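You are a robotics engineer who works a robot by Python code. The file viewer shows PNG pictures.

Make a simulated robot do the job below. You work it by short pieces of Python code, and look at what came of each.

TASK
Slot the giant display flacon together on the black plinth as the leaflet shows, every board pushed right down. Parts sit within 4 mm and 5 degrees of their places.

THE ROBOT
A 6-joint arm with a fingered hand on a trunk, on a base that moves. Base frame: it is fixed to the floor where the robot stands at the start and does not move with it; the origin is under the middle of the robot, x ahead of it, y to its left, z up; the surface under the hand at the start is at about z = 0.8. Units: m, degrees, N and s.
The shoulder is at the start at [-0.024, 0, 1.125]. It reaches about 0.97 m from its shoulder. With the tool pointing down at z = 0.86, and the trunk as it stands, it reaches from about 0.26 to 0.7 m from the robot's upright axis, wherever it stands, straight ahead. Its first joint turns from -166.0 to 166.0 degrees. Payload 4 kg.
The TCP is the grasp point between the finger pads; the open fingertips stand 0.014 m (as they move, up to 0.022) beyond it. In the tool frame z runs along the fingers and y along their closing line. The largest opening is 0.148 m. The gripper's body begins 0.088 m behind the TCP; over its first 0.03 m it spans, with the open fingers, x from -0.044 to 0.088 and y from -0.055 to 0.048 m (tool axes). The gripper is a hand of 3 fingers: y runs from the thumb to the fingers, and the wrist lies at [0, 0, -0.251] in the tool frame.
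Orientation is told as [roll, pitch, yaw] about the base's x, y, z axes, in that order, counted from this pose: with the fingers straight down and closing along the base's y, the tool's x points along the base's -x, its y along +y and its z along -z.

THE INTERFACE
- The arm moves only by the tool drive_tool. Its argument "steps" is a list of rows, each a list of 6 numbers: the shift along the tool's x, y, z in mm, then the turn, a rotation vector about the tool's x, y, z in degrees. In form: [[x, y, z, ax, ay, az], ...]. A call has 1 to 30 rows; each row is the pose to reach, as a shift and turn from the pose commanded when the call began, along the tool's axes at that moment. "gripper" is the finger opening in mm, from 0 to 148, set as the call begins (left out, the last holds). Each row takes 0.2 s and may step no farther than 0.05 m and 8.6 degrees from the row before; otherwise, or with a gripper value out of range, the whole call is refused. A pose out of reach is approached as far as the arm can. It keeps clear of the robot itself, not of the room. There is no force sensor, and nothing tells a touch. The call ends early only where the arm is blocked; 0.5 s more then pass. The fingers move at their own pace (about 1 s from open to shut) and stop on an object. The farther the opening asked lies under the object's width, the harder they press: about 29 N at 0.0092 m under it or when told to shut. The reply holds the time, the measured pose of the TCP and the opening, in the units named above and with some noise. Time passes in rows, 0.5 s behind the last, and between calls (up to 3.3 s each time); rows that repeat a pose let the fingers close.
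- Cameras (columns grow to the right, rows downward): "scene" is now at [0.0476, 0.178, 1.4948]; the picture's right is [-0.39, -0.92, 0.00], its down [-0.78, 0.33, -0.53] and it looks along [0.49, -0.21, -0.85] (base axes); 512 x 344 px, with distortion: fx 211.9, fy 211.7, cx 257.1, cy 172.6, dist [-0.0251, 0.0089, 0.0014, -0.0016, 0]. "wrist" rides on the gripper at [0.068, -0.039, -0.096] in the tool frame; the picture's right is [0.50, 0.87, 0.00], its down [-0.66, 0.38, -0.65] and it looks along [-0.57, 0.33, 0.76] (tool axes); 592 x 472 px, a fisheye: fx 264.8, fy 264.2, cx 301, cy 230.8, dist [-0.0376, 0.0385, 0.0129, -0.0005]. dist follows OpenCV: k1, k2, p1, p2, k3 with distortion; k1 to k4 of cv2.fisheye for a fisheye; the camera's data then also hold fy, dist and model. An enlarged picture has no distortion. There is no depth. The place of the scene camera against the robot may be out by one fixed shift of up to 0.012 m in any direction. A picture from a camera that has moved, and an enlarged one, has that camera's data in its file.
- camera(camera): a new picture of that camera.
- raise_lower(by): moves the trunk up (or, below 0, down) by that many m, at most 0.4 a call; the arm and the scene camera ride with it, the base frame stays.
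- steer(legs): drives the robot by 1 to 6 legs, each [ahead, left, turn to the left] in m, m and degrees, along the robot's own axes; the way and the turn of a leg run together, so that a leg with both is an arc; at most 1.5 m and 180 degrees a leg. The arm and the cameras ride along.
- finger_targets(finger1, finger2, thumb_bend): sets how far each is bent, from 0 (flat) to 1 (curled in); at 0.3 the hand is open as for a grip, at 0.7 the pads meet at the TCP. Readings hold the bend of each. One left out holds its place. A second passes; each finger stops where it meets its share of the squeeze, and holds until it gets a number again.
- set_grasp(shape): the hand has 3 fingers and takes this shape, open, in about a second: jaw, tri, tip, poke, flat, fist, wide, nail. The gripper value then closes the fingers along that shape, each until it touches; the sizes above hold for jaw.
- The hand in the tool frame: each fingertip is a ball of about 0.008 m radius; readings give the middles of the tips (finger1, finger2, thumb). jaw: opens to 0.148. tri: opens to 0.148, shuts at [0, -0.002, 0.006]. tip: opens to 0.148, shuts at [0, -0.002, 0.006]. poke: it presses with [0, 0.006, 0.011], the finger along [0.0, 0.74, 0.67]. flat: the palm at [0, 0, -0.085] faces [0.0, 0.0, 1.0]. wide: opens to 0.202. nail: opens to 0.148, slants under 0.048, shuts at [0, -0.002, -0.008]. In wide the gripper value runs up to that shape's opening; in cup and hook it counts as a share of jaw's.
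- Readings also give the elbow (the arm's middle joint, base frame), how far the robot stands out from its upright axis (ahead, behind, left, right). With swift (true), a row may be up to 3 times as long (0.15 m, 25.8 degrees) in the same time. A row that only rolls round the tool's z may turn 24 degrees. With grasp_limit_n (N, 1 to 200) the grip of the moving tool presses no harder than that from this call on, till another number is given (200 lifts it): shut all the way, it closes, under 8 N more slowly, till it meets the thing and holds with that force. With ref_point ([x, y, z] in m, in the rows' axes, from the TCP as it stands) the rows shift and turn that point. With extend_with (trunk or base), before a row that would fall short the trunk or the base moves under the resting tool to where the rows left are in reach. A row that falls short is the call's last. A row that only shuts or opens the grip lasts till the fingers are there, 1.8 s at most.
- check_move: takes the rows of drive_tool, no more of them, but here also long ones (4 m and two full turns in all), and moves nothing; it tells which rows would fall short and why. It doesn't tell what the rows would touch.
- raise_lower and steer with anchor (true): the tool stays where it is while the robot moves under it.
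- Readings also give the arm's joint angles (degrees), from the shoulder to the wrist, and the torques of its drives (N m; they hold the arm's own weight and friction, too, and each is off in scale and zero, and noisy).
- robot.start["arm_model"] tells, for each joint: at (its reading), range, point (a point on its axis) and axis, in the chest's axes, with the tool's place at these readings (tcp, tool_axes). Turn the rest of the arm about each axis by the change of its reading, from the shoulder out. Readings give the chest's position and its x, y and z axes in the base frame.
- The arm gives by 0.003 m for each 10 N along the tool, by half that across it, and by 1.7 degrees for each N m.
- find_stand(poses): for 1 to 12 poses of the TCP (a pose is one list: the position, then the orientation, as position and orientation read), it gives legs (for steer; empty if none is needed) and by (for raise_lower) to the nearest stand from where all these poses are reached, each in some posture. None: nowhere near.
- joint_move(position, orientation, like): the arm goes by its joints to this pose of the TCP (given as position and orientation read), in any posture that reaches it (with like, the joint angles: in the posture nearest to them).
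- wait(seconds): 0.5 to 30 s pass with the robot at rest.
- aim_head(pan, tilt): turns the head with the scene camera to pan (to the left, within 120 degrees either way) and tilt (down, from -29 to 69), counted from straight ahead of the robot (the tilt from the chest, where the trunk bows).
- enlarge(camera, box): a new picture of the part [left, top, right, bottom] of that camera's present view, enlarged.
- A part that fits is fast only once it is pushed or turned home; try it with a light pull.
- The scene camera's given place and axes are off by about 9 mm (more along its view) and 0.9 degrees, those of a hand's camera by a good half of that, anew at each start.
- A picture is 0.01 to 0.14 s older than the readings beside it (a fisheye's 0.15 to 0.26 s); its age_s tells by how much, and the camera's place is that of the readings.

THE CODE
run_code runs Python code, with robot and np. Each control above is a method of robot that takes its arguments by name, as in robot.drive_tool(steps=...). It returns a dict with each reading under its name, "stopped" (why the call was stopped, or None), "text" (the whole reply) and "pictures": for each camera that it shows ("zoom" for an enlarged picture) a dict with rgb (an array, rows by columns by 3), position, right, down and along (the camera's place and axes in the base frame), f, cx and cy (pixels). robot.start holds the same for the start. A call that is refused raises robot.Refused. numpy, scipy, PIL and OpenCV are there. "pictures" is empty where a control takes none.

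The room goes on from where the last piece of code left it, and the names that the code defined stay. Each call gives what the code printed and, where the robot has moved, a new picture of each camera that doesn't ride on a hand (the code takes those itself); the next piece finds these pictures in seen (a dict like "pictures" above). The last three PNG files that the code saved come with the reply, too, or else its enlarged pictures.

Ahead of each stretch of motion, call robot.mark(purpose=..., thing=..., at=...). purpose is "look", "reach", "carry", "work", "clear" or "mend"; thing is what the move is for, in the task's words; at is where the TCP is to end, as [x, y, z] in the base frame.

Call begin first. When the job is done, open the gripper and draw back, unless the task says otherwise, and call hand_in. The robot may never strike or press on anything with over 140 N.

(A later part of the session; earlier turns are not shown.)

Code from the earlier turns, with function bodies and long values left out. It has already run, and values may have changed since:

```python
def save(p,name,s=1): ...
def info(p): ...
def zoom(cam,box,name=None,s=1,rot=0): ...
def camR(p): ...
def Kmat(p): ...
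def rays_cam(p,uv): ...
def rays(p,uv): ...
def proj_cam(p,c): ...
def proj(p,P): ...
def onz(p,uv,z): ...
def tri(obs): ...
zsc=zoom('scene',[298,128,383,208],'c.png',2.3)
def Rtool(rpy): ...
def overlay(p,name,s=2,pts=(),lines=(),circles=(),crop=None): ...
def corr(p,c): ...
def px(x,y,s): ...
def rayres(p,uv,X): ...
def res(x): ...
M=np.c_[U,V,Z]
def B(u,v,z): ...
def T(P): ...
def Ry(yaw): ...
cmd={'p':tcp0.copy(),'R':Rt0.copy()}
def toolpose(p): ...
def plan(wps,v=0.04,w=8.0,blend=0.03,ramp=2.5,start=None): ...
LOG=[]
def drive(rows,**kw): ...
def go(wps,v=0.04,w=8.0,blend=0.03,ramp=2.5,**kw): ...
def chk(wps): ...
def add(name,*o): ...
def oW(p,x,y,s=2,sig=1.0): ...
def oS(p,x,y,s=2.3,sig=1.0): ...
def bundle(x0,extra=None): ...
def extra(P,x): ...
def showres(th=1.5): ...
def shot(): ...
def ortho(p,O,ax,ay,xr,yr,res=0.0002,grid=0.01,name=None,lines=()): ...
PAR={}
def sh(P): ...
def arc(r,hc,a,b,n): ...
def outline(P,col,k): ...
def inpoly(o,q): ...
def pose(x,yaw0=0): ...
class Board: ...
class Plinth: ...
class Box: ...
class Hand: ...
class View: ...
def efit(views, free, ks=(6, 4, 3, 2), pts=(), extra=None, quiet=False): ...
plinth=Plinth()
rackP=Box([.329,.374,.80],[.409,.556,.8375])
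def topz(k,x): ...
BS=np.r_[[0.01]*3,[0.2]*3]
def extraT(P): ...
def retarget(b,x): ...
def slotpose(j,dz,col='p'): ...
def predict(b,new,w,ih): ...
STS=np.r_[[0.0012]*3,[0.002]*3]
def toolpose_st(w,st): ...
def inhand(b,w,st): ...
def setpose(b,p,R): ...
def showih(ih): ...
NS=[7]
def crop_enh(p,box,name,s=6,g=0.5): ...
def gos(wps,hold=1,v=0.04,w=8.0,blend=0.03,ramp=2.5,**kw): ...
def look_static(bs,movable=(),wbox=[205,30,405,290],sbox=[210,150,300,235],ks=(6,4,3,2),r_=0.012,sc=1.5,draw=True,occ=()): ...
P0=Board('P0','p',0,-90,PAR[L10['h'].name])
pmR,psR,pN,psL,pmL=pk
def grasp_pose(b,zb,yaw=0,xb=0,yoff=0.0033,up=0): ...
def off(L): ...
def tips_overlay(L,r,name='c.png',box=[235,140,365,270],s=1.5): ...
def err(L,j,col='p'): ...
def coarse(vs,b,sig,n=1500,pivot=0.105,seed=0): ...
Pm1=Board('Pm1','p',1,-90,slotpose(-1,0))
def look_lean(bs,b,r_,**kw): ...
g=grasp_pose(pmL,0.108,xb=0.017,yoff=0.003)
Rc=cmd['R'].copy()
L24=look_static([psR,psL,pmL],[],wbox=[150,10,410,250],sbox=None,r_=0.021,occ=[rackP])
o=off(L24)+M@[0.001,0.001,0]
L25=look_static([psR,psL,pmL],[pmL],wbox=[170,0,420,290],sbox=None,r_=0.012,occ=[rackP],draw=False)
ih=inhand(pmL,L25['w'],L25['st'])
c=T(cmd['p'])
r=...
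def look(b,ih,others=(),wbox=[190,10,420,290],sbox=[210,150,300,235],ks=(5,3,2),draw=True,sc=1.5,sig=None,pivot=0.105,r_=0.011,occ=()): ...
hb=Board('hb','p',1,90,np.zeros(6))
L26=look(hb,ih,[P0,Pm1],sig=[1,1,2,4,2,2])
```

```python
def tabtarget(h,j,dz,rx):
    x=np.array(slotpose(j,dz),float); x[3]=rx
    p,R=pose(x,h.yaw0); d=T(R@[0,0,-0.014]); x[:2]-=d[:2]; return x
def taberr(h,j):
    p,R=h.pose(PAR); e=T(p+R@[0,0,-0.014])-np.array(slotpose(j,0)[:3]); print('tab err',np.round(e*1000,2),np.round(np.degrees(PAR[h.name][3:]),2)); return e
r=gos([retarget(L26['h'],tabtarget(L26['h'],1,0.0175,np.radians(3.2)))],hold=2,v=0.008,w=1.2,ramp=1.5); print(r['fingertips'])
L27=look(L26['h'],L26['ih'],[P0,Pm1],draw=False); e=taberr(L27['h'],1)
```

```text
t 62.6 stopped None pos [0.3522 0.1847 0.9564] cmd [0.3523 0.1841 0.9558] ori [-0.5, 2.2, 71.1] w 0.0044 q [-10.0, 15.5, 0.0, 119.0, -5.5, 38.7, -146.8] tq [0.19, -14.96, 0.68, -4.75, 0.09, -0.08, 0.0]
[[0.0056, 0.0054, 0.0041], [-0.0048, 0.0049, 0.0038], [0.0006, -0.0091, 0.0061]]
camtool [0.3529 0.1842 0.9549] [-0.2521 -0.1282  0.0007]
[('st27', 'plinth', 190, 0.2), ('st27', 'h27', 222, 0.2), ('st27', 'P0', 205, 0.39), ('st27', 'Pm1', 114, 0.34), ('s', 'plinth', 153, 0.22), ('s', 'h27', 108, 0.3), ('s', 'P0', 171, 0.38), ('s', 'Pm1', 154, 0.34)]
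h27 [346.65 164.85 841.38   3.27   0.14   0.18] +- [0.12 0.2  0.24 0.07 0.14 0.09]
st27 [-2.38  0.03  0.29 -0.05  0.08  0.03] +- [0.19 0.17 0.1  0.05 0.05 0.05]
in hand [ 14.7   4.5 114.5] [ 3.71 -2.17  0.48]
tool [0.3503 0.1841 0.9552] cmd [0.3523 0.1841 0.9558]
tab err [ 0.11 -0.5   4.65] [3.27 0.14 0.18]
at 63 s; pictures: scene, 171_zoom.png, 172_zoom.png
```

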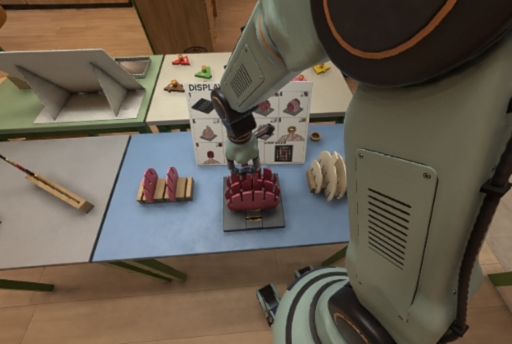

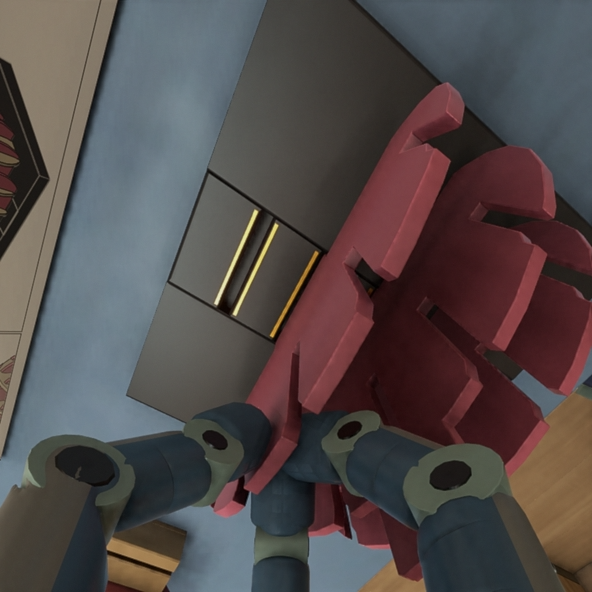

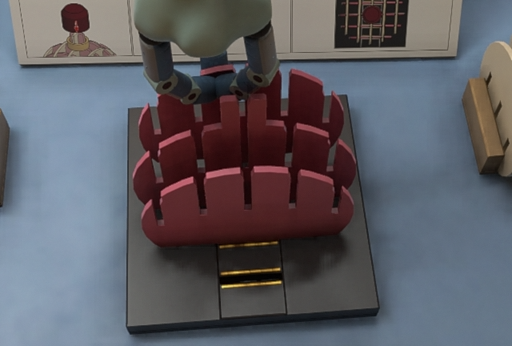

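```python
def insert_pink(L,j,e,press=0.003):
    h=L['h']; base=cmd['p'].copy(); tq0=np.array(LOG[-1]['joint torques']); z0=LOG[-1]['position'][2]
    d=np.array([-e[0],-e[1],0.]); rx=PAR[h.name][3]; p,R=h.pose(PAR); lean=T(R@[0,0,0.12]); lean[2]=0
    r=gos([(base+M@(d+[0,0,-0.002]),cmd['R']),(base+M@(d+[0,0,-e[2]-0.0055]),cmd['R'])],v=0.004,blend=0.001,ramp=1,hold=0)
    dq=np.array(r['joint torques'])-tq0; print(dq)
    if dq[1]>2.0: print('BLOCKED'); return r,False
    robot.mark(purpose='work',thing='pink board, push right down',at=(base+M@(d-0.75*lean+[0,0,-e[2]-0.014])).tolist())
    r=gos([(base+M@(d-0.75*lean+[0,0,-e[2]-0.014-press]),cmd['R'])],v=0.004,ramp=1,hold=0); print(np.array(r['joint torques'])-tq0,r['fingertips'])
    return r,True
r,ok=insert_pink(L27,1,e)
L28=look(L27['h'],L27['ih'],[P0,Pm1],sig=[0.5,1,1.5,2,0.5,0.5]); err(L28,1)
```

```text
t 63.9 stopped None pos [0.3516 0.1847 0.9452] cmd [0.3522 0.1846 0.9456] ori [-0.5, 2.2, 71.1] w 0.0044 q [-10.0, 16.8, 0.0, 119.3, -5.7, 37.1, -146.5] tq [0.07, -15.09, 0.53, -4.63, -0.07, -0.14, 0.06]
[-0.12 -0.13 -0.15  0.12 -0.16 -0.06  0.06]
t 65.1 stopped None pos [0.3491 0.1845 0.9365] cmd [0.347  0.1844 0.9341] ori [-0.7, 2.1, 71.0] w 0.0046 q [-10.3, 17.4, 0.0, 120.4, -6.1, 35.4, -145.8] tq [-0.66, -11.48, 0.4, -2.73, 0.2, 0.03, 0.04]
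[-0.85  3.48 -0.28  2.02  0.11  0.11  0.04] [[0.0056, 0.0054, 0.0041], [-0.0048, 0.0049, 0.0038], [0.0006, -0.0091, 0.0061]]
camtool [0.3484 0.1829 0.9351] [-0.3363 -0.2474 -0.1035]
[('st28', 'plinth', 187, 0.22), ('st28', 'h28', 217, 0.35), ('st28', 'P0', 233, 0.48), ('st28', 'Pm1', 74, 0.49), ('s', 'plinth', 152, 0.29), ('s', 'h28', 83, 0.32), ('s', 'P0', 169, 0.38), ('s', 'Pm1', 152, 0.36)]
h28 [345.72 165.21 822.64   1.79   0.04   0.07] +- [0.15 0.21 0.25 0.09 0.15 0.09]
st28 [-1.34  1.59  1.22 -0.02  0.16  0.05] +- [0.18 0.15 0.11 0.04 0.05 0.05]
in hand [ 14.5   1.9 114.4] [ 2.28 -2.29  0.43]
tool [0.3467 0.1844 0.9364] cmd [0.347  0.1844 0.9341]
err [-0.02 -0.11 -0.11  1.79  0.04  0.08]
at 65 s; pictures: scene, a.png, b.png
```

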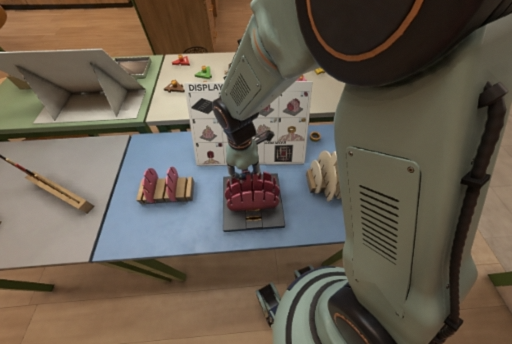

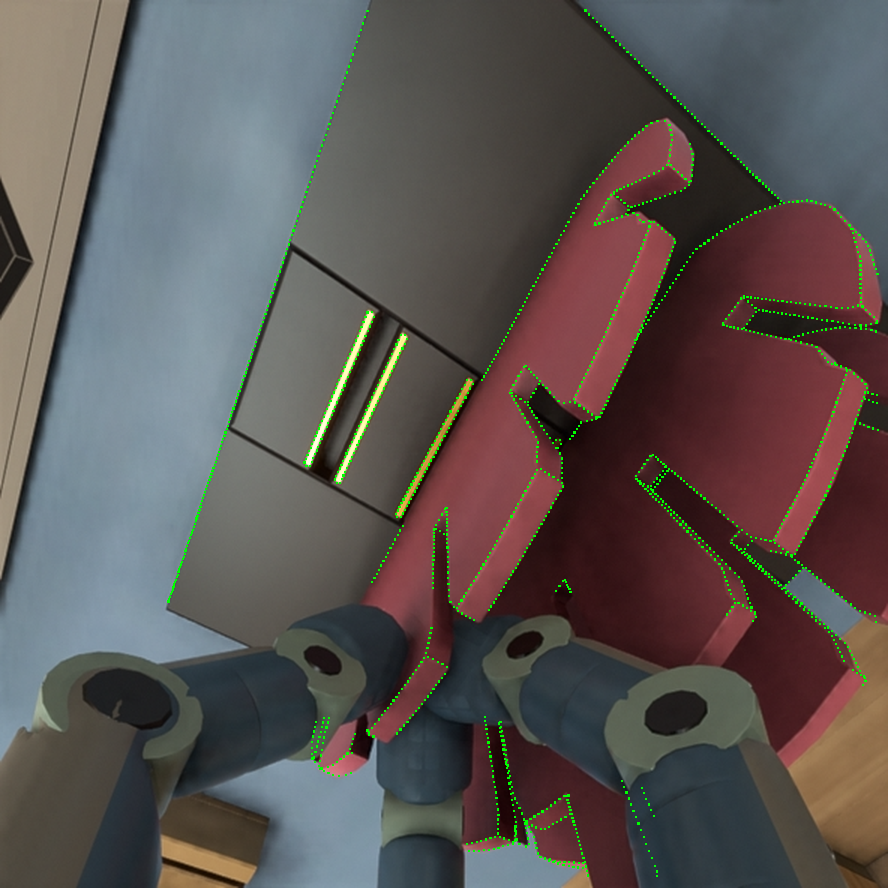

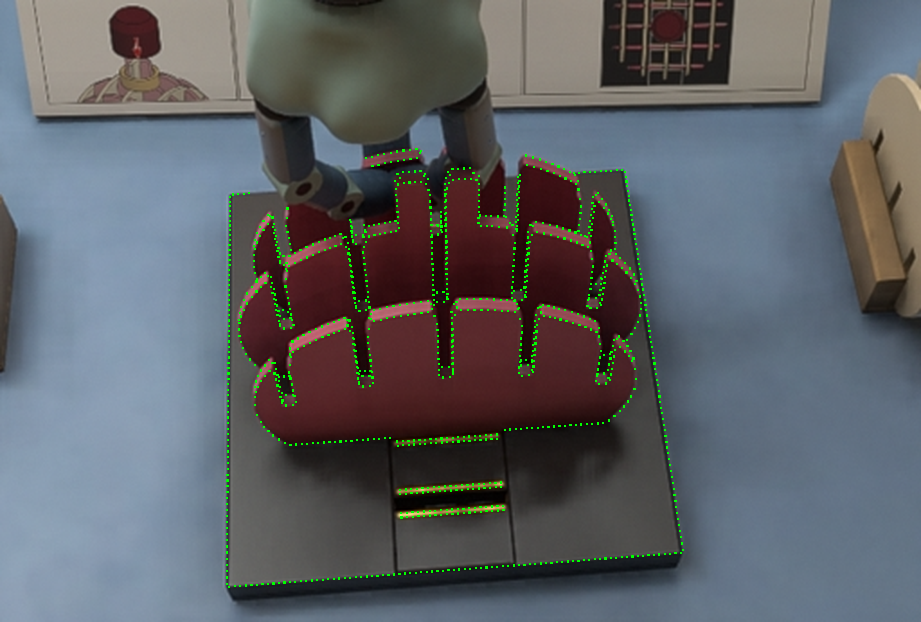

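```python
Pp1=Board('Pp1','p',1,90,slotpose(1,0))
g=grasp_pose(psR,0.085,xb=0.016,yoff=0.003)
robot.mark(purpose='clear',thing='middle-sized pink board',at=(cmd['p']+[0,0,0.08]).tolist())
r=drive([[0,0,-1.5,0,0,0]],gripper=24,grasp_limit_n=14); print(r['fingertips'])
c=cmd['p'].copy(); Rc=cmd['R'].copy()
robot.mark(purpose='reach',thing='small pink board',at=g[0].tolist())
r=gos([(c+M@[0.0005,0,0.085],Rc),(B(.38,.38,1.0),Ry(8)),(g[0]+M@[0.001,0.003,0.036],g[1])],v=0.04,w=8,blend=0.025,ramp=3)
L29=look_static([psR,psL],[],wbox=[170,10,430,250],sbox=None,r_=0.02,occ=[rackP])
zs=zoom('scene',[210,150,300,235]); View(zs,'s',None,[plinth,P0,Pm1,Pp1]).draw('b.png',1.8)
```

```text
t 65.7 stopped None pos [0.3468 0.1847 0.9352] cmd [0.347  0.1845 0.9356] ori [-0.5, 2.2, 70.9] w 0.0089 q [-10.3, 17.5, 0.0, 120.5, -6.1, 35.2, -145.8] tq [-0.01, -13.87, 0.5, -4.63, 0.03, -0.11, -0.03]
[[0.0083, 0.0069, 0.0047], [-0.0067, 0.0065, 0.0037], [-0.0004, -0.0134, 0.0067]]
t 69.8 stopped None pos [0.3874 0.4373 0.9455] cmd [0.3888 0.4354 0.9474] ori [-0.1, 0.2, -18.7] w 0.0238 q [-29.1, 39.8, 0.0, 77.1, -4.3, 56.8, -40.0] tq [-0.94, -22.02, 0.36, -6.03, 0.04, -0.05, -0.05]
camtool [0.3866 0.4355 0.9464] [0.0218 0.4815 0.035 ]
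[('st29', 'psR', 113, 0.32), ('st29', 'psL', 84, 0.27)]
st29 [ 1.2  -0.69 -0.6  -0.1  -0.04  0.09] +- [0.29 0.23 0.29 0.09 0.1  0.07]
tool [0.3878 0.4347 0.9457] cmd [0.3888 0.4354 0.9474]
at 70 s; pictures: scene, a.png, b.png
```

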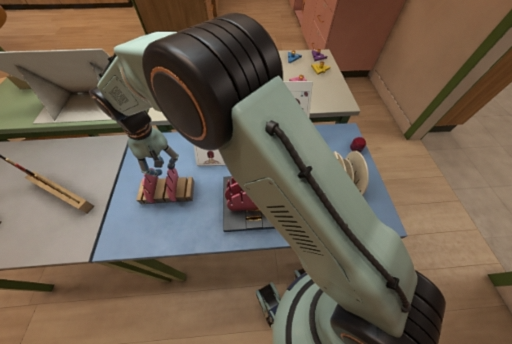

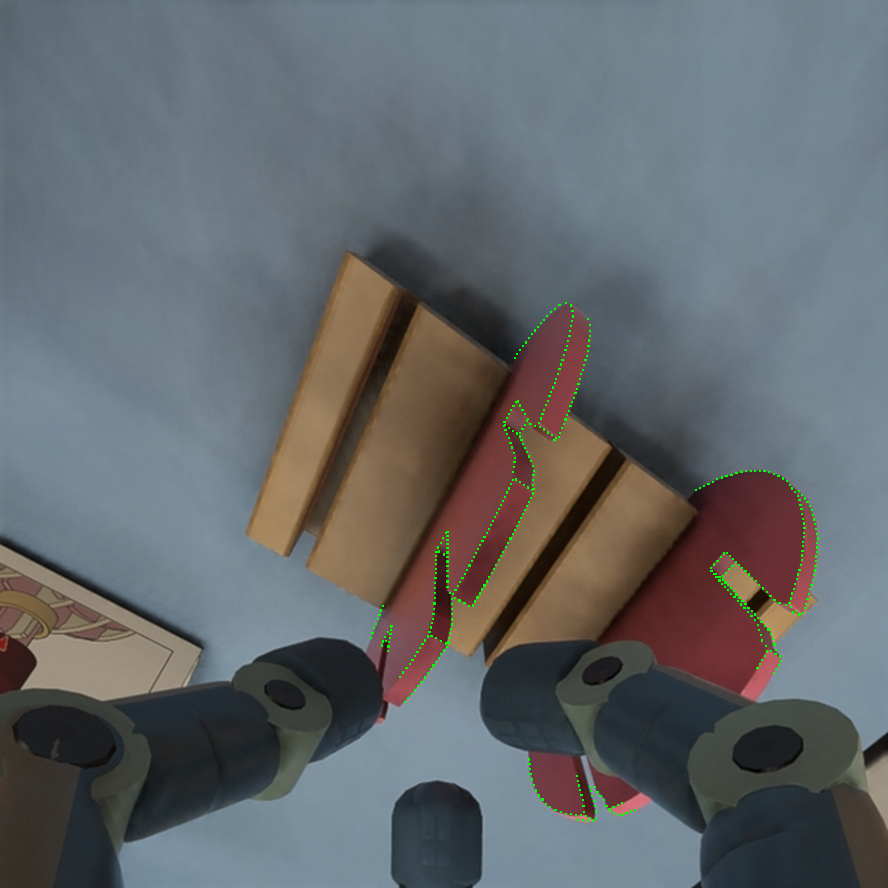

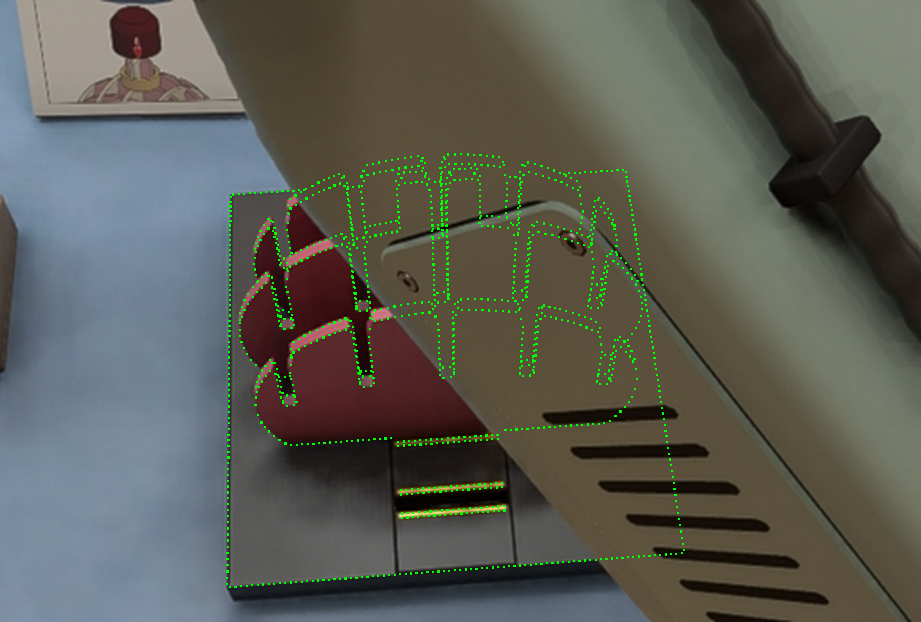

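```python
def pick(b,g,L,bodies,occ,wbox=[190,0,440,290],bias=(0.0007,0.0007,0),N=14):
    o=off(L)+M@np.array(bias)
    r=gos([(g[0]+o+g[1]@[0,0.001,-0.014],g[1]),(g[0]+o,g[1])],hold=0,v=0.015,blend=0.01,ramp=2)
    r=drive([[0]*6],gripper=0,grasp_limit_n=N); print(r['fingertips'],r['bend'])
    L2=look_static(bodies,[b],wbox=wbox,sbox=None,r_=0.011,occ=occ,draw=False)
    ih=inhand(b,L2['w'],L2['st']); showih(ih); return r,L2,ih
r,L30,ih=pick(psR,g,L29,[psR,psL],[rackP])
if 0.003<r['gripper_width']<0.007 and abs(ih[0][0]-0.016)<0.003:
    robot.mark(purpose='carry',thing='small pink board',at=B(.379,.181,.914).tolist())
    c=T(cmd['p'])
    r=gos([(B(c[0],c[1],0.98),Ry(0)),(B(.392,.30,0.975),Ry(84)),(B(.386,.1815,0.946),Ry(90))],hold=2,v=0.035,w=7.5,blend=0.025,ramp=3)
    print(r['fingertips'],r['bend'])
    hb=Board('hb','p',2,90,np.zeros(6))
    L31=look(hb,ih,[P0,Pm1,Pp1],sig=[1,1,2,4,2,2],pivot=0.085); e=taberr(L31['h'],2)
else: tips_overlay(L30,r)
```

```text
t 71.1 stopped None pos [0.3884 0.4346 0.9119] cmd [0.3895 0.4337 0.9131] ori [0.0, 0.2, -18.7] w 0.0238 q [-28.7, 42.4, 0.0, 78.4, -4.4, 53.0, -40.2] tq [-0.51, -22.06, 0.55, -6.2, -0.02, -0.08, 0.02]
t 72.4 stopped None pos [0.3884 0.4347 0.9121] cmd [0.3895 0.4337 0.9131] ori [0.0, 0.2, -18.7] w 0.0029 q [-28.7, 42.4, 0.0, 78.4, -4.4, 52.9, -40.2] tq [-1.26, -21.77, 0.49, -6.07, 0.0, -0.06, 0.01]
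[[0.0053, 0.0059, 0.0051], [-0.0059, 0.0058, 0.0058], [-0.0004, -0.0098, 0.0056]] [0.7, 0.7, 0.69]
camtool [0.3875 0.4328 0.9122] [-0.0668  0.454  -0.0292]
[('st30', 'psR', 116, 0.28), ('st30', 'psL', 100, 0.35)]
st30 [ 1.06  0.84 -0.73  0.01 -0.03  0.01] +- [0.31 0.37 0.33 0.11 0.1  0.1 ]
psR [371.41 429.53 820.99  -0.72   0.15  -0.1 ] +- [0.39 0.38 0.56 0.23 0.29 0.21]
tool [0.3886 0.4337 0.9115] cmd [0.3895 0.4337 0.9131]
in hand [16.6 -3.9 90.6] [-0.52 -0.23 -0.05]
at 72 s; pictures: scene, c.png
```

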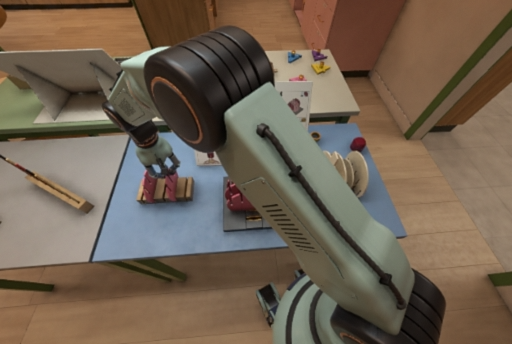

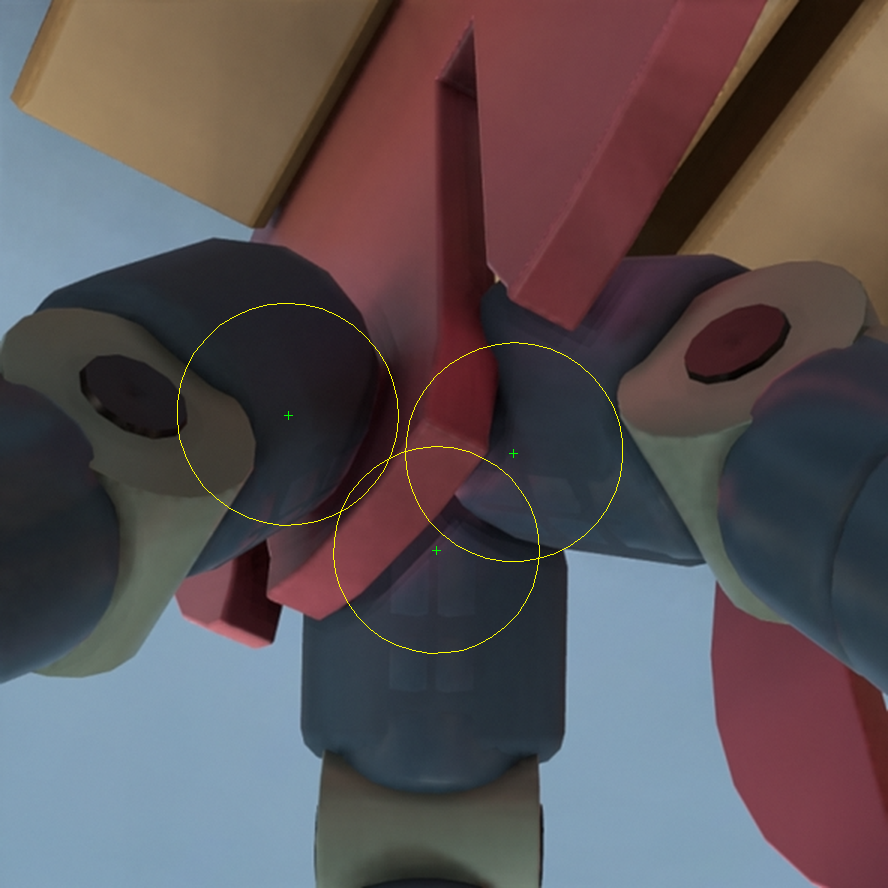

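```python
robot.mark(purpose='carry',thing='small pink board',at=B(.379,.181,.914).tolist())
c=T(cmd['p'])
r=gos([(B(c[0],c[1],0.98),Ry(0)),(B(.392,.30,0.975),Ry(84)),(B(.386,.1815,0.946),Ry(90))],hold=2,v=0.035,w=7.5,blend=0.025,ramp=3)
print(r['fingertips'],r['bend'])
hb=Board('hb','p',2,90,np.zeros(6))
L31=look(hb,ih,[P0,Pm1,Pp1],sig=[1,1,2,4,2,2],pivot=0.085); e=taberr(L31['h'],2)
```

```text
t 76.8 stopped None pos [0.387  0.1826 0.9446] cmd [0.386  0.1815 0.946 ] ori [0.1, 0.0, 71.1] w 0.0031 q [-6.3, 19.8, 0.0, 114.0, -1.2, 38.7, -154.0] tq [-0.41, -15.04, 0.35, -5.4, -0.06, 0.09, 0.03]
[[0.0056, 0.0037, 0.0058], [-0.0051, 0.0045, 0.0045], [-0.001, -0.0106, 0.0057]] [0.71, 0.71, 0.69]
camtool [0.3879 0.1824 0.9428] [-0.0729  0.033  -0.2612]
[('st31', 'plinth', 127, 0.34), ('st31', 'h31', 144, 0.21), ('st31', 'P0', 131, 0.52), ('st31', 'Pm1', 24, 0.66), ('st31', 'Pp1', 188, 0.42), ('s', 'plinth', 158, 0.22), ('s', 'h31', 53, 0.45), ('s', 'P0', 171, 0.39), ('s', 'Pm1', 154, 0.39), ('s', 'Pp1', 126, 0.44)]
h31 [382.79 167.05 853.34   2.99  -1.6   -0.76] +- [0.14 0.28 0.34 0.11 0.23 0.14]
st31 [-3.18 -0.82  0.65 -0.04  0.08  0.09] +- [0.22 0.17 0.13 0.05 0.06 0.05]
in hand [14.2  1.5 90.2] [ 2.9  -1.71 -0.59]
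tool [0.3844 0.1814 0.9435] cmd [0.386  0.1815 0.946 ]
tab err [ 2.32  2.13 16.61] [ 2.99 -1.6  -0.76]
at 77 s; pictures: scene, a.png, b.png
```

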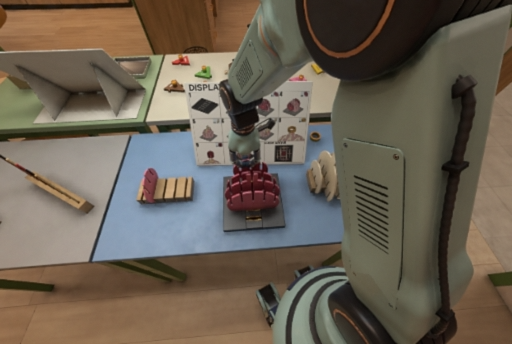

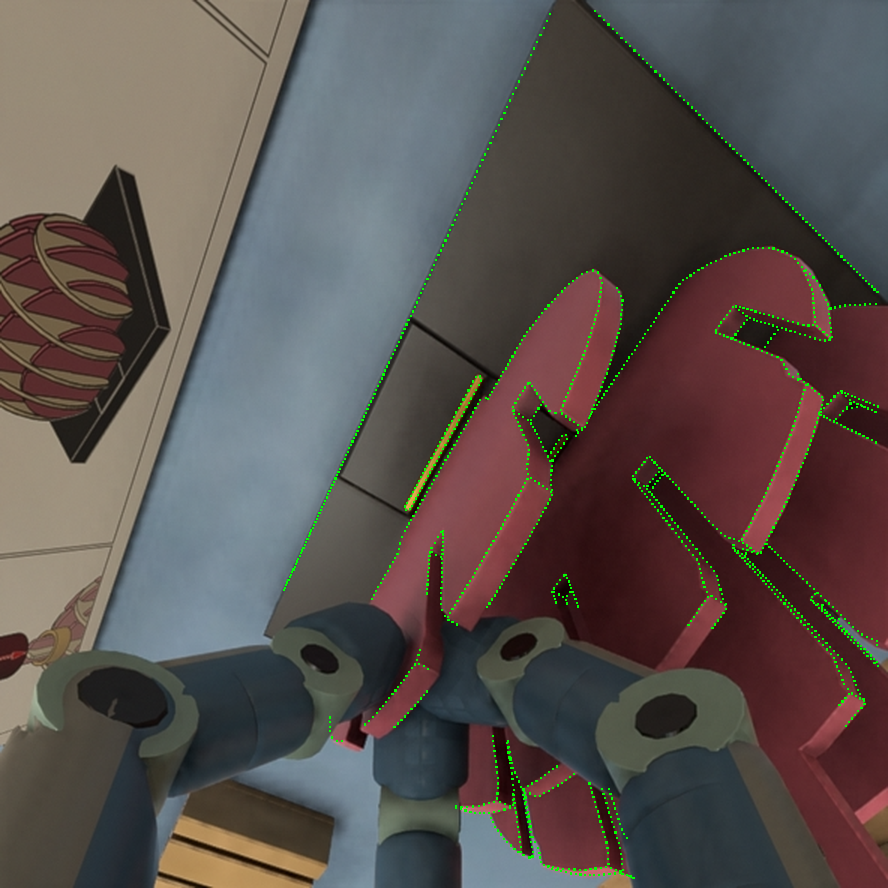

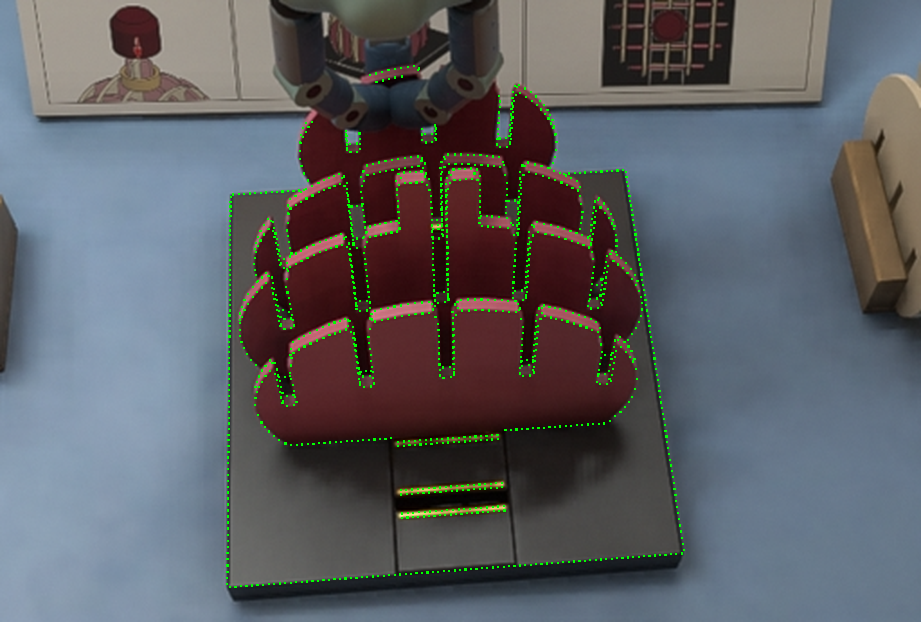

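```python
r=gos([retarget(L31['h'],tabtarget(L31['h'],2,0.0175,np.radians(2.8)))],hold=1,v=0.008,w=1.2,ramp=1.5); print(r['fingertips'])
L32=look(L31['h'],L31['ih'],[P0,Pm1,Pp1],draw=False); e=taberr(L32['h'],2)
if abs(e[:2]).max()<0.002 and e[2]>0.001:
    r,ok=insert_pink(L32,2,e)
    L33=look(L32['h'],L32['ih'],[P0,Pm1,Pp1],sig=[0.5,1,1.5,2,0.5,0.5],pivot=0.085); err(L33,2)
```

```text
t 77.9 stopped None pos [0.3816 0.1824 0.9323] cmd [0.3831 0.1824 0.9325] ori [-0.3, 1.5, 72.1] w 0.0031 q [-7.4, 21.0, 0.0, 114.7, -4.1, 37.3, -151.5] tq [0.68, -15.74, 0.34, -4.77, 0.02, -0.06, -0.04]
[[0.0056, 0.0037, 0.0058], [-0.0051, 0.0045, 0.0045], [-0.001, -0.0106, 0.0057]]
camtool [0.3823 0.1821 0.9319] [-0.0852 -0.1626 -0.0169]
[('st32', 'plinth', 129, 0.38), ('st32', 'h32', 149, 0.21), ('st32', 'P0', 112, 0.63), ('st32', 'Pm1', 21, 0.52), ('st32', 'Pp1', 215, 0.42), ('s', 'plinth', 156, 0.18), ('s', 'h32', 48, 0.41), ('s', 'P0', 170, 0.42), ('s', 'Pm1', 154, 0.37), ('s', 'Pp1', 126, 0.48)]
h32 [380.17 165.48 842.23   2.59   0.14   0.22] +- [0.14 0.31 0.34 0.1  0.24 0.14]
st32 [-1.1   0.61  0.53 -0.1   0.03  0.03] +- [0.21 0.16 0.13 0.05 0.06 0.05]
in hand [14.3  1.7 90.6] [ 2.92 -1.59 -0.54]
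tool [0.3811 0.1825 0.9323] cmd [0.3831 0.1824 0.9325]
tab err [-0.21  0.13  5.49] [2.59 0.14 0.22]
t 79.1 stopped None pos [0.3844 0.1822 0.9218] cmd [0.3833 0.1822 0.9215] ori [-0.3, 1.5, 72.1] w 0.0031 q [-7.3, 22.3, 0.0, 114.7, -4.2, 35.9, -151.5] tq [-0.62, -15.98, 0.58, -5.11, -0.09, -0.06, 0.06]
[-1.3  -0.24  0.24 -0.34 -0.11  0.    0.1 ]
t 80.2 stopped None pos [0.3799 0.1819 0.9116] cmd [0.3793 0.182  0.91  ] ori [-0.5, 1.5, 72.1] w 0.0032 q [-7.5, 23.0, 0.0, 115.7, -4.5, 34.1, -151.0] tq [-0.18, -12.72, 0.44, -2.63, -0.08, 0.01, -0.02]
[-0.86  3.02  0.1   2.14 -0.1   0.07  0.02] [[0.0052, 0.0052, 0.0046], [-0.0051, 0.0045, 0.0045], [0.0, -0.01, 0.0059]]
camtool [0.3809 0.1808 0.9114] [-0.1389 -0.3386 -0.0178]
[('st33', 'plinth', 126, 0.31), ('st33', 'h33', 138, 0.23), ('st33', 'P0', 35, 0.52), ('st33', 'Pm1', 8, 0.53), ('st33', 'Pp1', 214, 0.44), ('s', 'plinth', 156, 0.24), ('s', 'h33', 30, 0.37), ('s', 'P0', 171, 0.41), ('s', 'Pm1', 154, 0.37), ('s', 'Pp1', 124, 0.42)]
h33 [379.67 164.51 822.45   1.83   0.37  -0.01] +- [0.19 0.32 0.37 0.14 0.24 0.16]
st33 [-1.3   0.97  0.78 -0.11  0.04  0.  ] +- [0.2  0.15 0.13 0.05 0.06 0.06]
in hand [14.4  0.9 90.1] [ 2.35 -1.36 -0.75]
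tool [0.3796 0.1816 0.9121] cmd [0.3793 0.182  0.91  ]
err [-0.07 -0.81 -0.3   1.83  0.37  0.  ]
at 80 s; pictures: scene, a.png, b.png
```

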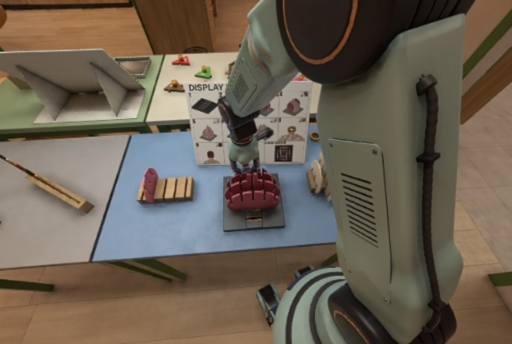

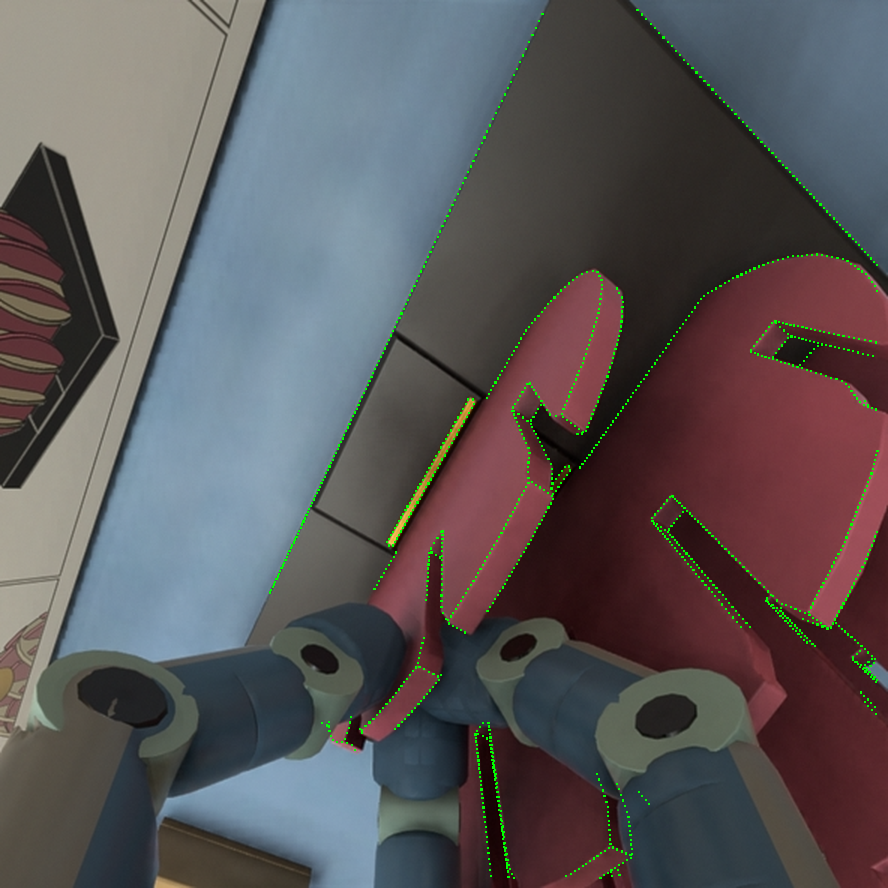

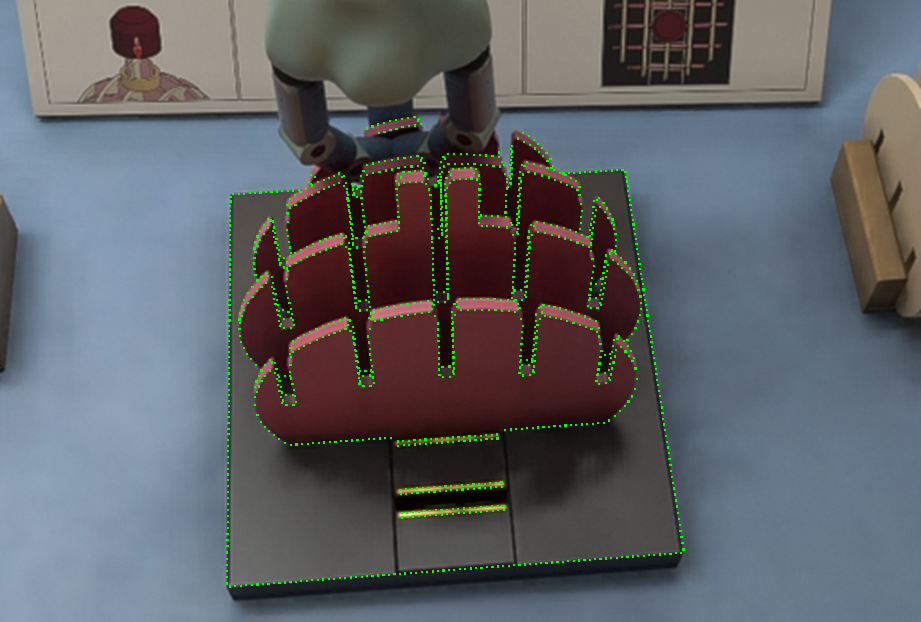

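```python
Pp2=Board('Pp2','p',2,90,slotpose(2,0))
g=grasp_pose(psL,0.085,xb=0.016,yoff=0.003)
robot.mark(purpose='clear',thing='small pink board',at=(cmd['p']+[0,0,0.065]).tolist())
r=drive([[0]*6],gripper=23); print(r['fingertips'])
c=cmd['p'].copy(); Rc=cmd['R'].copy()
robot.mark(purpose='reach',thing='small pink board',at=g[0].tolist())
r=gos([(c+M@[0.003,0,0.072],Rc),(B(.39,.44,0.98),Ry(8)),(g[0]+M@[0.001,0.003,0.036],g[1])],v=0.04,w=8,blend=0.025,ramp=3)
L34=look_static([psL],[],wbox=[170,10,430,250],sbox=None,r_=0.02,occ=[rackP])
```

```text
t 81.3 stopped None pos [0.3806 0.1816 0.9096] cmd [0.3793 0.182  0.91  ] ori [-0.3, 1.6, 72.1] w 0.0241 q [-7.5, 23.3, 0.0, 115.6, -4.5, 34.0, -151.0] tq [0.24, -16.31, 0.38, -4.48, 0.02, 0.02, -0.03]
[[0.0148, 0.0089, 0.0058], [-0.0167, 0.0104, 0.0053], [-0.0002, -0.0202, 0.0061]]
t 85.3 stopped None pos [0.3888 0.5046 0.9493] cmd [0.3889 0.5074 0.9477] ori [0.0, 0.1, -19.0] w 0.024 q [-33.3, 48.4, 0.0, 60.0, -4.6, 65.3, -36.2] tq [-1.69, -23.34, 0.5, -6.31, 0.02, -0.08, -0.02]
camtool [0.3876 0.5036 0.9491] [ 0.0342  0.1761 -0.1393]
[('st34', 'psL', 122, 0.23)]
st34 [ 0.75  0.68 -0.49  0.05 -0.03 -0.01] +- [0.32 0.3  0.53 0.09 0.11 0.09]
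tool [0.3884 0.5043 0.9486] cmd [0.3889 0.5074 0.9477]
at 85 s; pictures: scene, a.png
```

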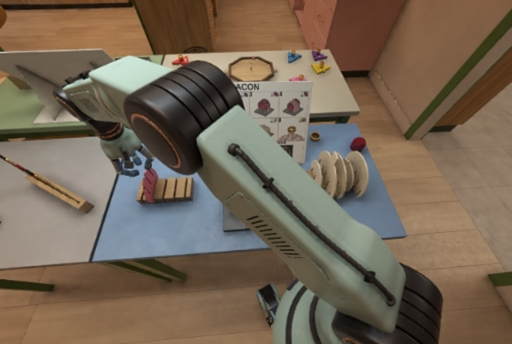

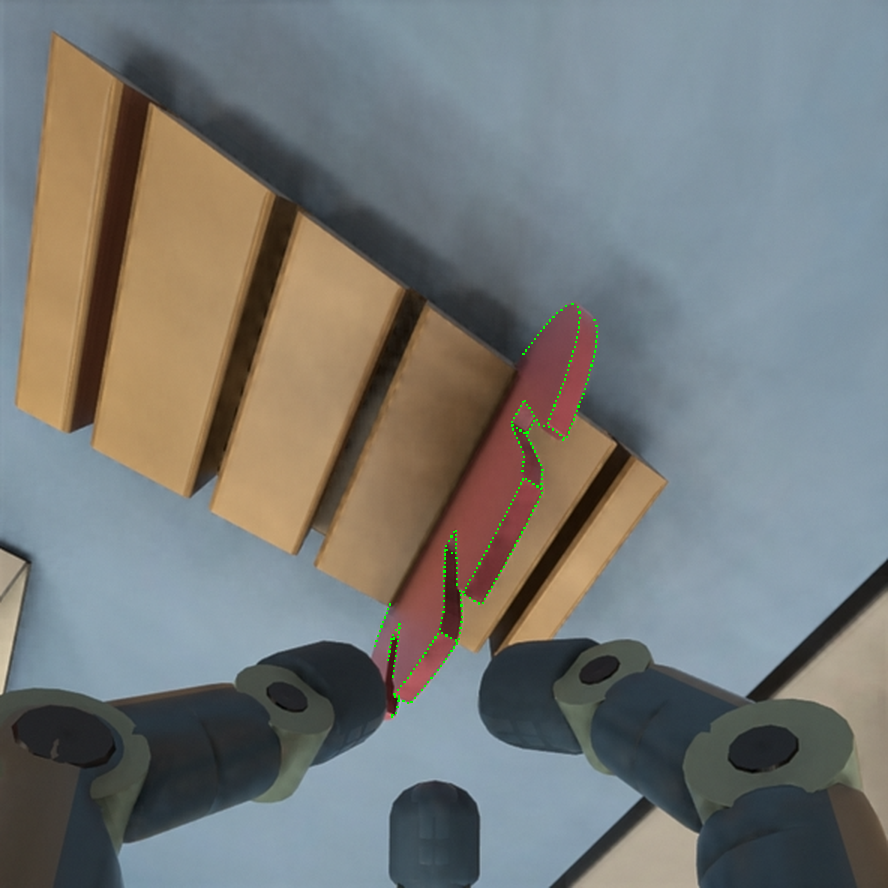

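```python
r,L35,ih=pick(psL,g,L34,[psL],[rackP],bias=(0.0003,0,0)) if False else (None,None,None)
o=off(L34)
r=gos([(g[0]+o+g[1]@[0,0.001,-0.014],g[1]),(g[0]+o,g[1])],hold=0,v=0.015,blend=0.01,ramp=2)
r=drive([[0]*6],gripper=0,grasp_limit_n=14); print(r['fingertips'],r['bend'])
L35=look_static([psL],[],wbox=[190,0,440,290],sbox=None,r_=0.011,occ=[rackP],draw=False); ih=inhand(psL,L35['w'],L35['st']); showih(ih)
if 0.002<r['gripper_width']<0.007 and abs(ih[0][0]-0.016)<0.003:
    robot.mark(purpose='carry',thing='small pink board',at=B(.247,.149,.914).tolist())
    c=T(cmd['p'])
    wp=[(B(c[0],c[1],0.98),Ry(0)),(B(.238,.29,0.972),Ry(-84)),(B(.242,.151,0.946),Ry(-90))]; chk(wp+[(B(.246,.15,.905),Ry(-90))])
    r=gos(wp,hold=2,v=0.035,w=7.5,blend=0.025,ramp=3)
    print(r['fingertips'],r['bend'])
    hb=Board('hb','p',2,-90,np.zeros(6))
    L36=look(hb,ih,[P0,Pm1,Pp1,Pp2],sig=[1,1,2,4,2,2],pivot=0.085); e=taberr(L36['h'],-2)
else: tips_overlay(L35,r)
```

```text
t 86.6 stopped None pos [0.3888 0.5078 0.9093] cmd [0.3884 0.5075 0.9108] ori [-0.1, 0.2, -18.9] w 0.024 q [-33.2, 51.6, 0.0, 60.3, -4.7, 61.9, -36.0] tq [-1.09, -24.4, 0.62, -6.15, 0.07, -0.09, -0.01]
t 87.9 stopped None pos [0.3889 0.5078 0.9097] cmd [0.3884 0.5075 0.9108] ori [-0.1, 0.1, -18.9] w 0.0051 q [-33.2, 51.6, 0.0, 60.3, -4.7, 61.9, -36.0] tq [-1.07, -23.92, 0.7, -6.45, 0.02, -0.11, 0.04]
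[[0.0075, 0.0035, 0.0046], [-0.0061, 0.0042, 0.0049], [-0.0005, -0.0136, 0.0054]] [0.7, 0.7, 0.68]
camtool [0.3878 0.5074 0.9116] [0.0295 0.1522 0.0519]
[('st35', 'psL', 119, 0.44)]
st35 [ 0.98 -1.17 -1.08  0.07  0.01 -0.06] +- [0.25 0.25 0.41 0.11 0.1  0.1 ]
tool [0.3888 0.5063 0.9106] cmd [0.3884 0.5075 0.9108]
in hand [16.8 -4.9 89.8] [-0.06 -0.03  0.  ]
every row is in reach
fingertips at the last pose, as now bent (base frame): [[0.287, 0.068, 0.9], [0.283, 0.056, 0.9], [0.269, 0.067, 0.899]]
t 92.5 stopped None pos [0.2425 0.1506 0.9442] cmd [0.242 0.151 0.946] ori [-0.2, -0.1, -108.7] w 0.0053 q [-12.6, 4.5, 0.0, 140.3, -3.5, 27.9, 34.3] tq [-0.32, -9.43, 0.36, -4.31, -0.03, 0.1, -0.01]
[[0.0072, 0.0044, 0.0054], [-0.005, 0.0046, 0.0053], [0.0, -0.0121, 0.0063]] [0.71, 0.71, 0.68]
camtool [0.2409 0.1502 0.9449] [ 0.1044 -0.0525 -0.1194]
[('st36', 'plinth', 131, 0.13), ('st36', 'h36', 167, 0.26), ('st36', 'P0', 138, 0.42), ('st36', 'Pm1', 190, 0.29), ('st36', 'Pp1', 24, 0.27), ('s', 'plinth', 99, 0.32), ('s', 'h36', 79, 0.33), ('s', 'P0', 30, 0.43), ('s', 'Pm1', 24, 0.37), ('s', 'Pp1', 28, 0.29), ('s', 'Pp2', 3, 0.6)]
h36 [238.81 164.08 855.82   1.54  -2.35  -0.96] +- [0.15 0.26 0.34 0.1  0.2  0.12]
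st36 [-0.82  0.38 -0.08  0.03  0.08  0.11] +- [0.2  0.16 0.13 0.04 0.06 0.04]
in hand [13.2 -1.2 88.9] [ 1.61 -2.49 -0.95]
tool [0.2401 0.1507 0.9447] cmd [0.242 0.151 0.946]
tab err [-4.55 -1.84 19.08] [ 1.54 -2.35 -0.96]
at 93 s; pictures: scene, a.png, b.png
```

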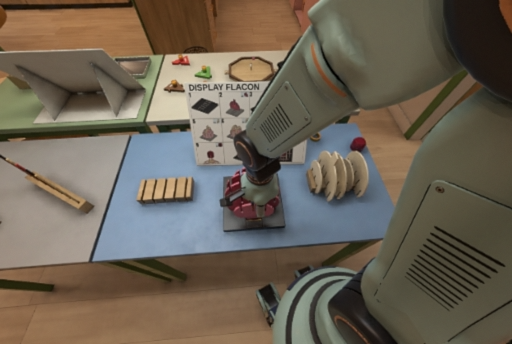

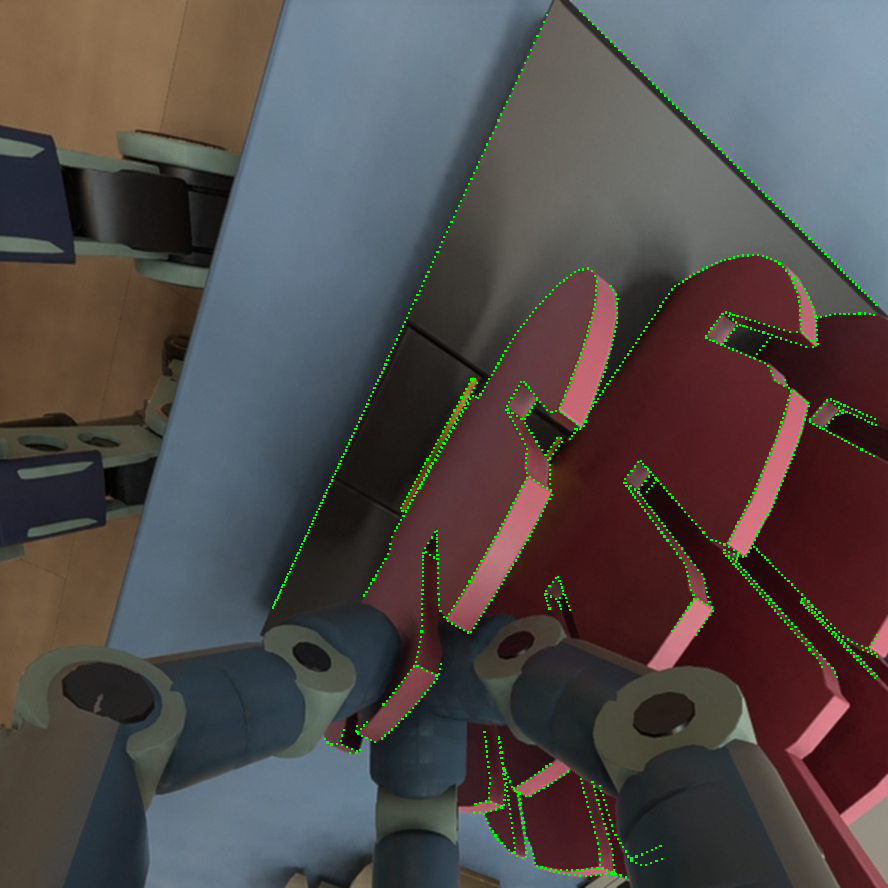

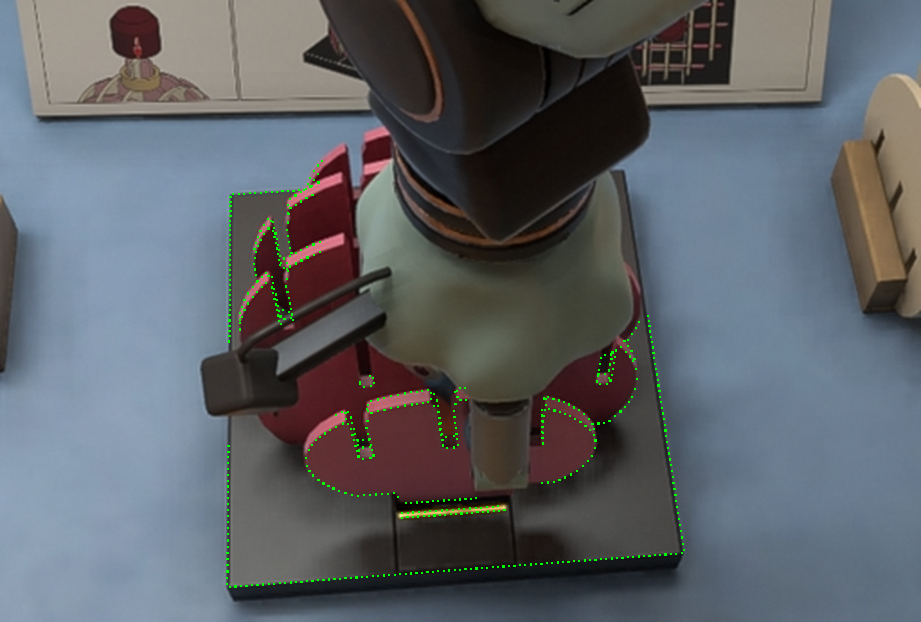

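```python
PK=[P0,Pm1,Pp1,Pp2]
r=gos([retarget(L36['h'],tabtarget(L36['h'],-2,0.0175,np.radians(1.4)))],hold=1,v=0.008,w=1.2,ramp=1.5); print(r['fingertips'])
L37=look(L36['h'],L36['ih'],PK,draw=False); e=taberr(L37['h'],-2)
if abs(e[:2]).max()<0.002 and e[2]>0.001:
    r,ok=insert_pink(L37,-2,e)
    L38=look(L37['h'],L37['ih'],PK,sig=[0.5,1,1.5,2,0.5,0.5],pivot=0.085,draw=False); err(L38,-2); L38['vs'][0].draw('a.png',1.3)
# cream rack, from the scene picture of the start
cz=corr(zsc,PAR['CS'])
print('cream neck top',T(onz(cz,[px(531,235,2.3),px(557,312,2.3)],0.806+0.164)))
print('rack top',T(onz(cz,[px(259,412,2.3),px(304,600,2.3),px(737,570,2.3)],0.836)))
```

```text
t 93.6 stopped None pos [0.2475 0.1477 0.9297] cmd [0.2471 0.1487 0.9298] ori [0.0, 2.2, -107.8] w 0.0053 q [-10.0, 6.9, 0.0, 141.1, 1.7, 23.5, 26.1] tq [0.2, -10.78, 0.58, -3.65, 0.08, -0.09, 0.03]
[[0.0072, 0.0044, 0.0054], [-0.005, 0.0046, 0.0053], [0.0, -0.0121, 0.0063]]
camtool [0.2469 0.1478 0.9295] [ 0.0135 -0.1286 -0.1285]
[('st37', 'plinth', 132, 0.11), ('st37', 'h37', 166, 0.2), ('st37', 'P0', 119, 0.46), ('st37', 'Pm1', 217, 0.34), ('st37', 'Pp1', 22, 0.57), ('st37', 'Pp2', 6, 0.9), ('s', 'plinth', 106, 0.29), ('s', 'h37', 67, 0.69), ('s', 'P0', 38, 0.42), ('s', 'Pm1', 17, 0.44), ('s', 'Pp1', 34, 0.3), ('s', 'Pp2', 12, 0.4)]
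h37 [243.24 165.24 841.09   1.56  -0.37  -0.03] +- [0.14 0.27 0.37 0.1  0.21 0.12]
st37 [-2.08  1.26 -0.11 -0.16  0.07  0.1 ] +- [0.2  0.14 0.12 0.04 0.06 0.04]
in hand [12.9 -1.1 89. ] [ 1.66 -2.61 -0.96]
tool [0.2448 0.1489 0.9295] cmd [0.2471 0.1487 0.9298]
tab err [-0.12 -0.19  4.34] [ 1.56 -0.37 -0.03]
t 94.8 stopped None pos [0.2465 0.149  0.9188] cmd [0.2472 0.1488 0.92  ] ori [0.0, 2.2, -107.8] w 0.0053 q [-10.0, 8.5, 0.0, 141.4, 1.8, 21.5, 26.1] tq [0.1, -10.53, 0.54, -3.38, 0.03, -0.05, 0.0]
[-0.1   0.25 -0.04  0.27 -0.05  0.04 -0.03]
t 95.8 stopped None pos [0.2488 0.1476 0.9107] cmd [0.2496 0.1483 0.9085] ori [0.2, 2.3, -107.9] w 0.0055 q [-9.7, 10.1, 0.0, 141.5, 2.2, 19.8, 25.4] tq [1.17, -7.39, 0.76, -1.89, -0.01, 0.1, -0.05]
[ 0.97  3.39  0.18  1.76 -0.09  0.19 -0.08] [[0.0064, 0.0041, 0.004], [-0.005, 0.0046, 0.0053], [0.0, -0.011, 0.0046]]
camtool [0.2486 0.1493 0.912 ] [ 0.1648 -0.2788 -0.3105]
[('st38', 'plinth', 130, 0.12), ('st38', 'h38', 154, 0.21), ('st38', 'P0', 38, 0.44), ('st38', 'Pm1', 218, 0.34), ('st38', 'Pp1', 13, 0.51), ('s', 'plinth', 105, 0.28), ('s', 'h38', 61, 0.34), ('s', 'P0', 34, 0.31), ('s', 'Pm1', 15, 0.48), ('s', 'Pp1', 36, 0.32), ('s', 'Pp2', 18, 0.36)]
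h38 [243.79 165.67 823.04   0.51   0.14  -0.08] +- [0.17 0.27 0.34 0.12 0.21 0.13]
st38 [-1.92 -0.62 -1.14 -0.14  0.05  0.17] +- [0.19 0.13 0.11 0.04 0.06 0.05]
in hand [13.4 -2.8 88.6] [ 0.49 -2.3  -0.91]
tool [0.2468 0.1485 0.911 ] cmd [0.2496 0.1483 0.9085]
err [ 0.05  0.32  0.29  0.51  0.14 -0.07]
cream neck top [[ 0.3863 -0.0982  0.97  ]
 [ 0.3563 -0.0979  0.97  ]]
rack top [[ 0.412  -0.045   0.836 ]
 [ 0.3321 -0.0444  0.836 ]
 [ 0.3326 -0.2018  0.836 ]]
at 96 s; pictures: scene, a.png
```

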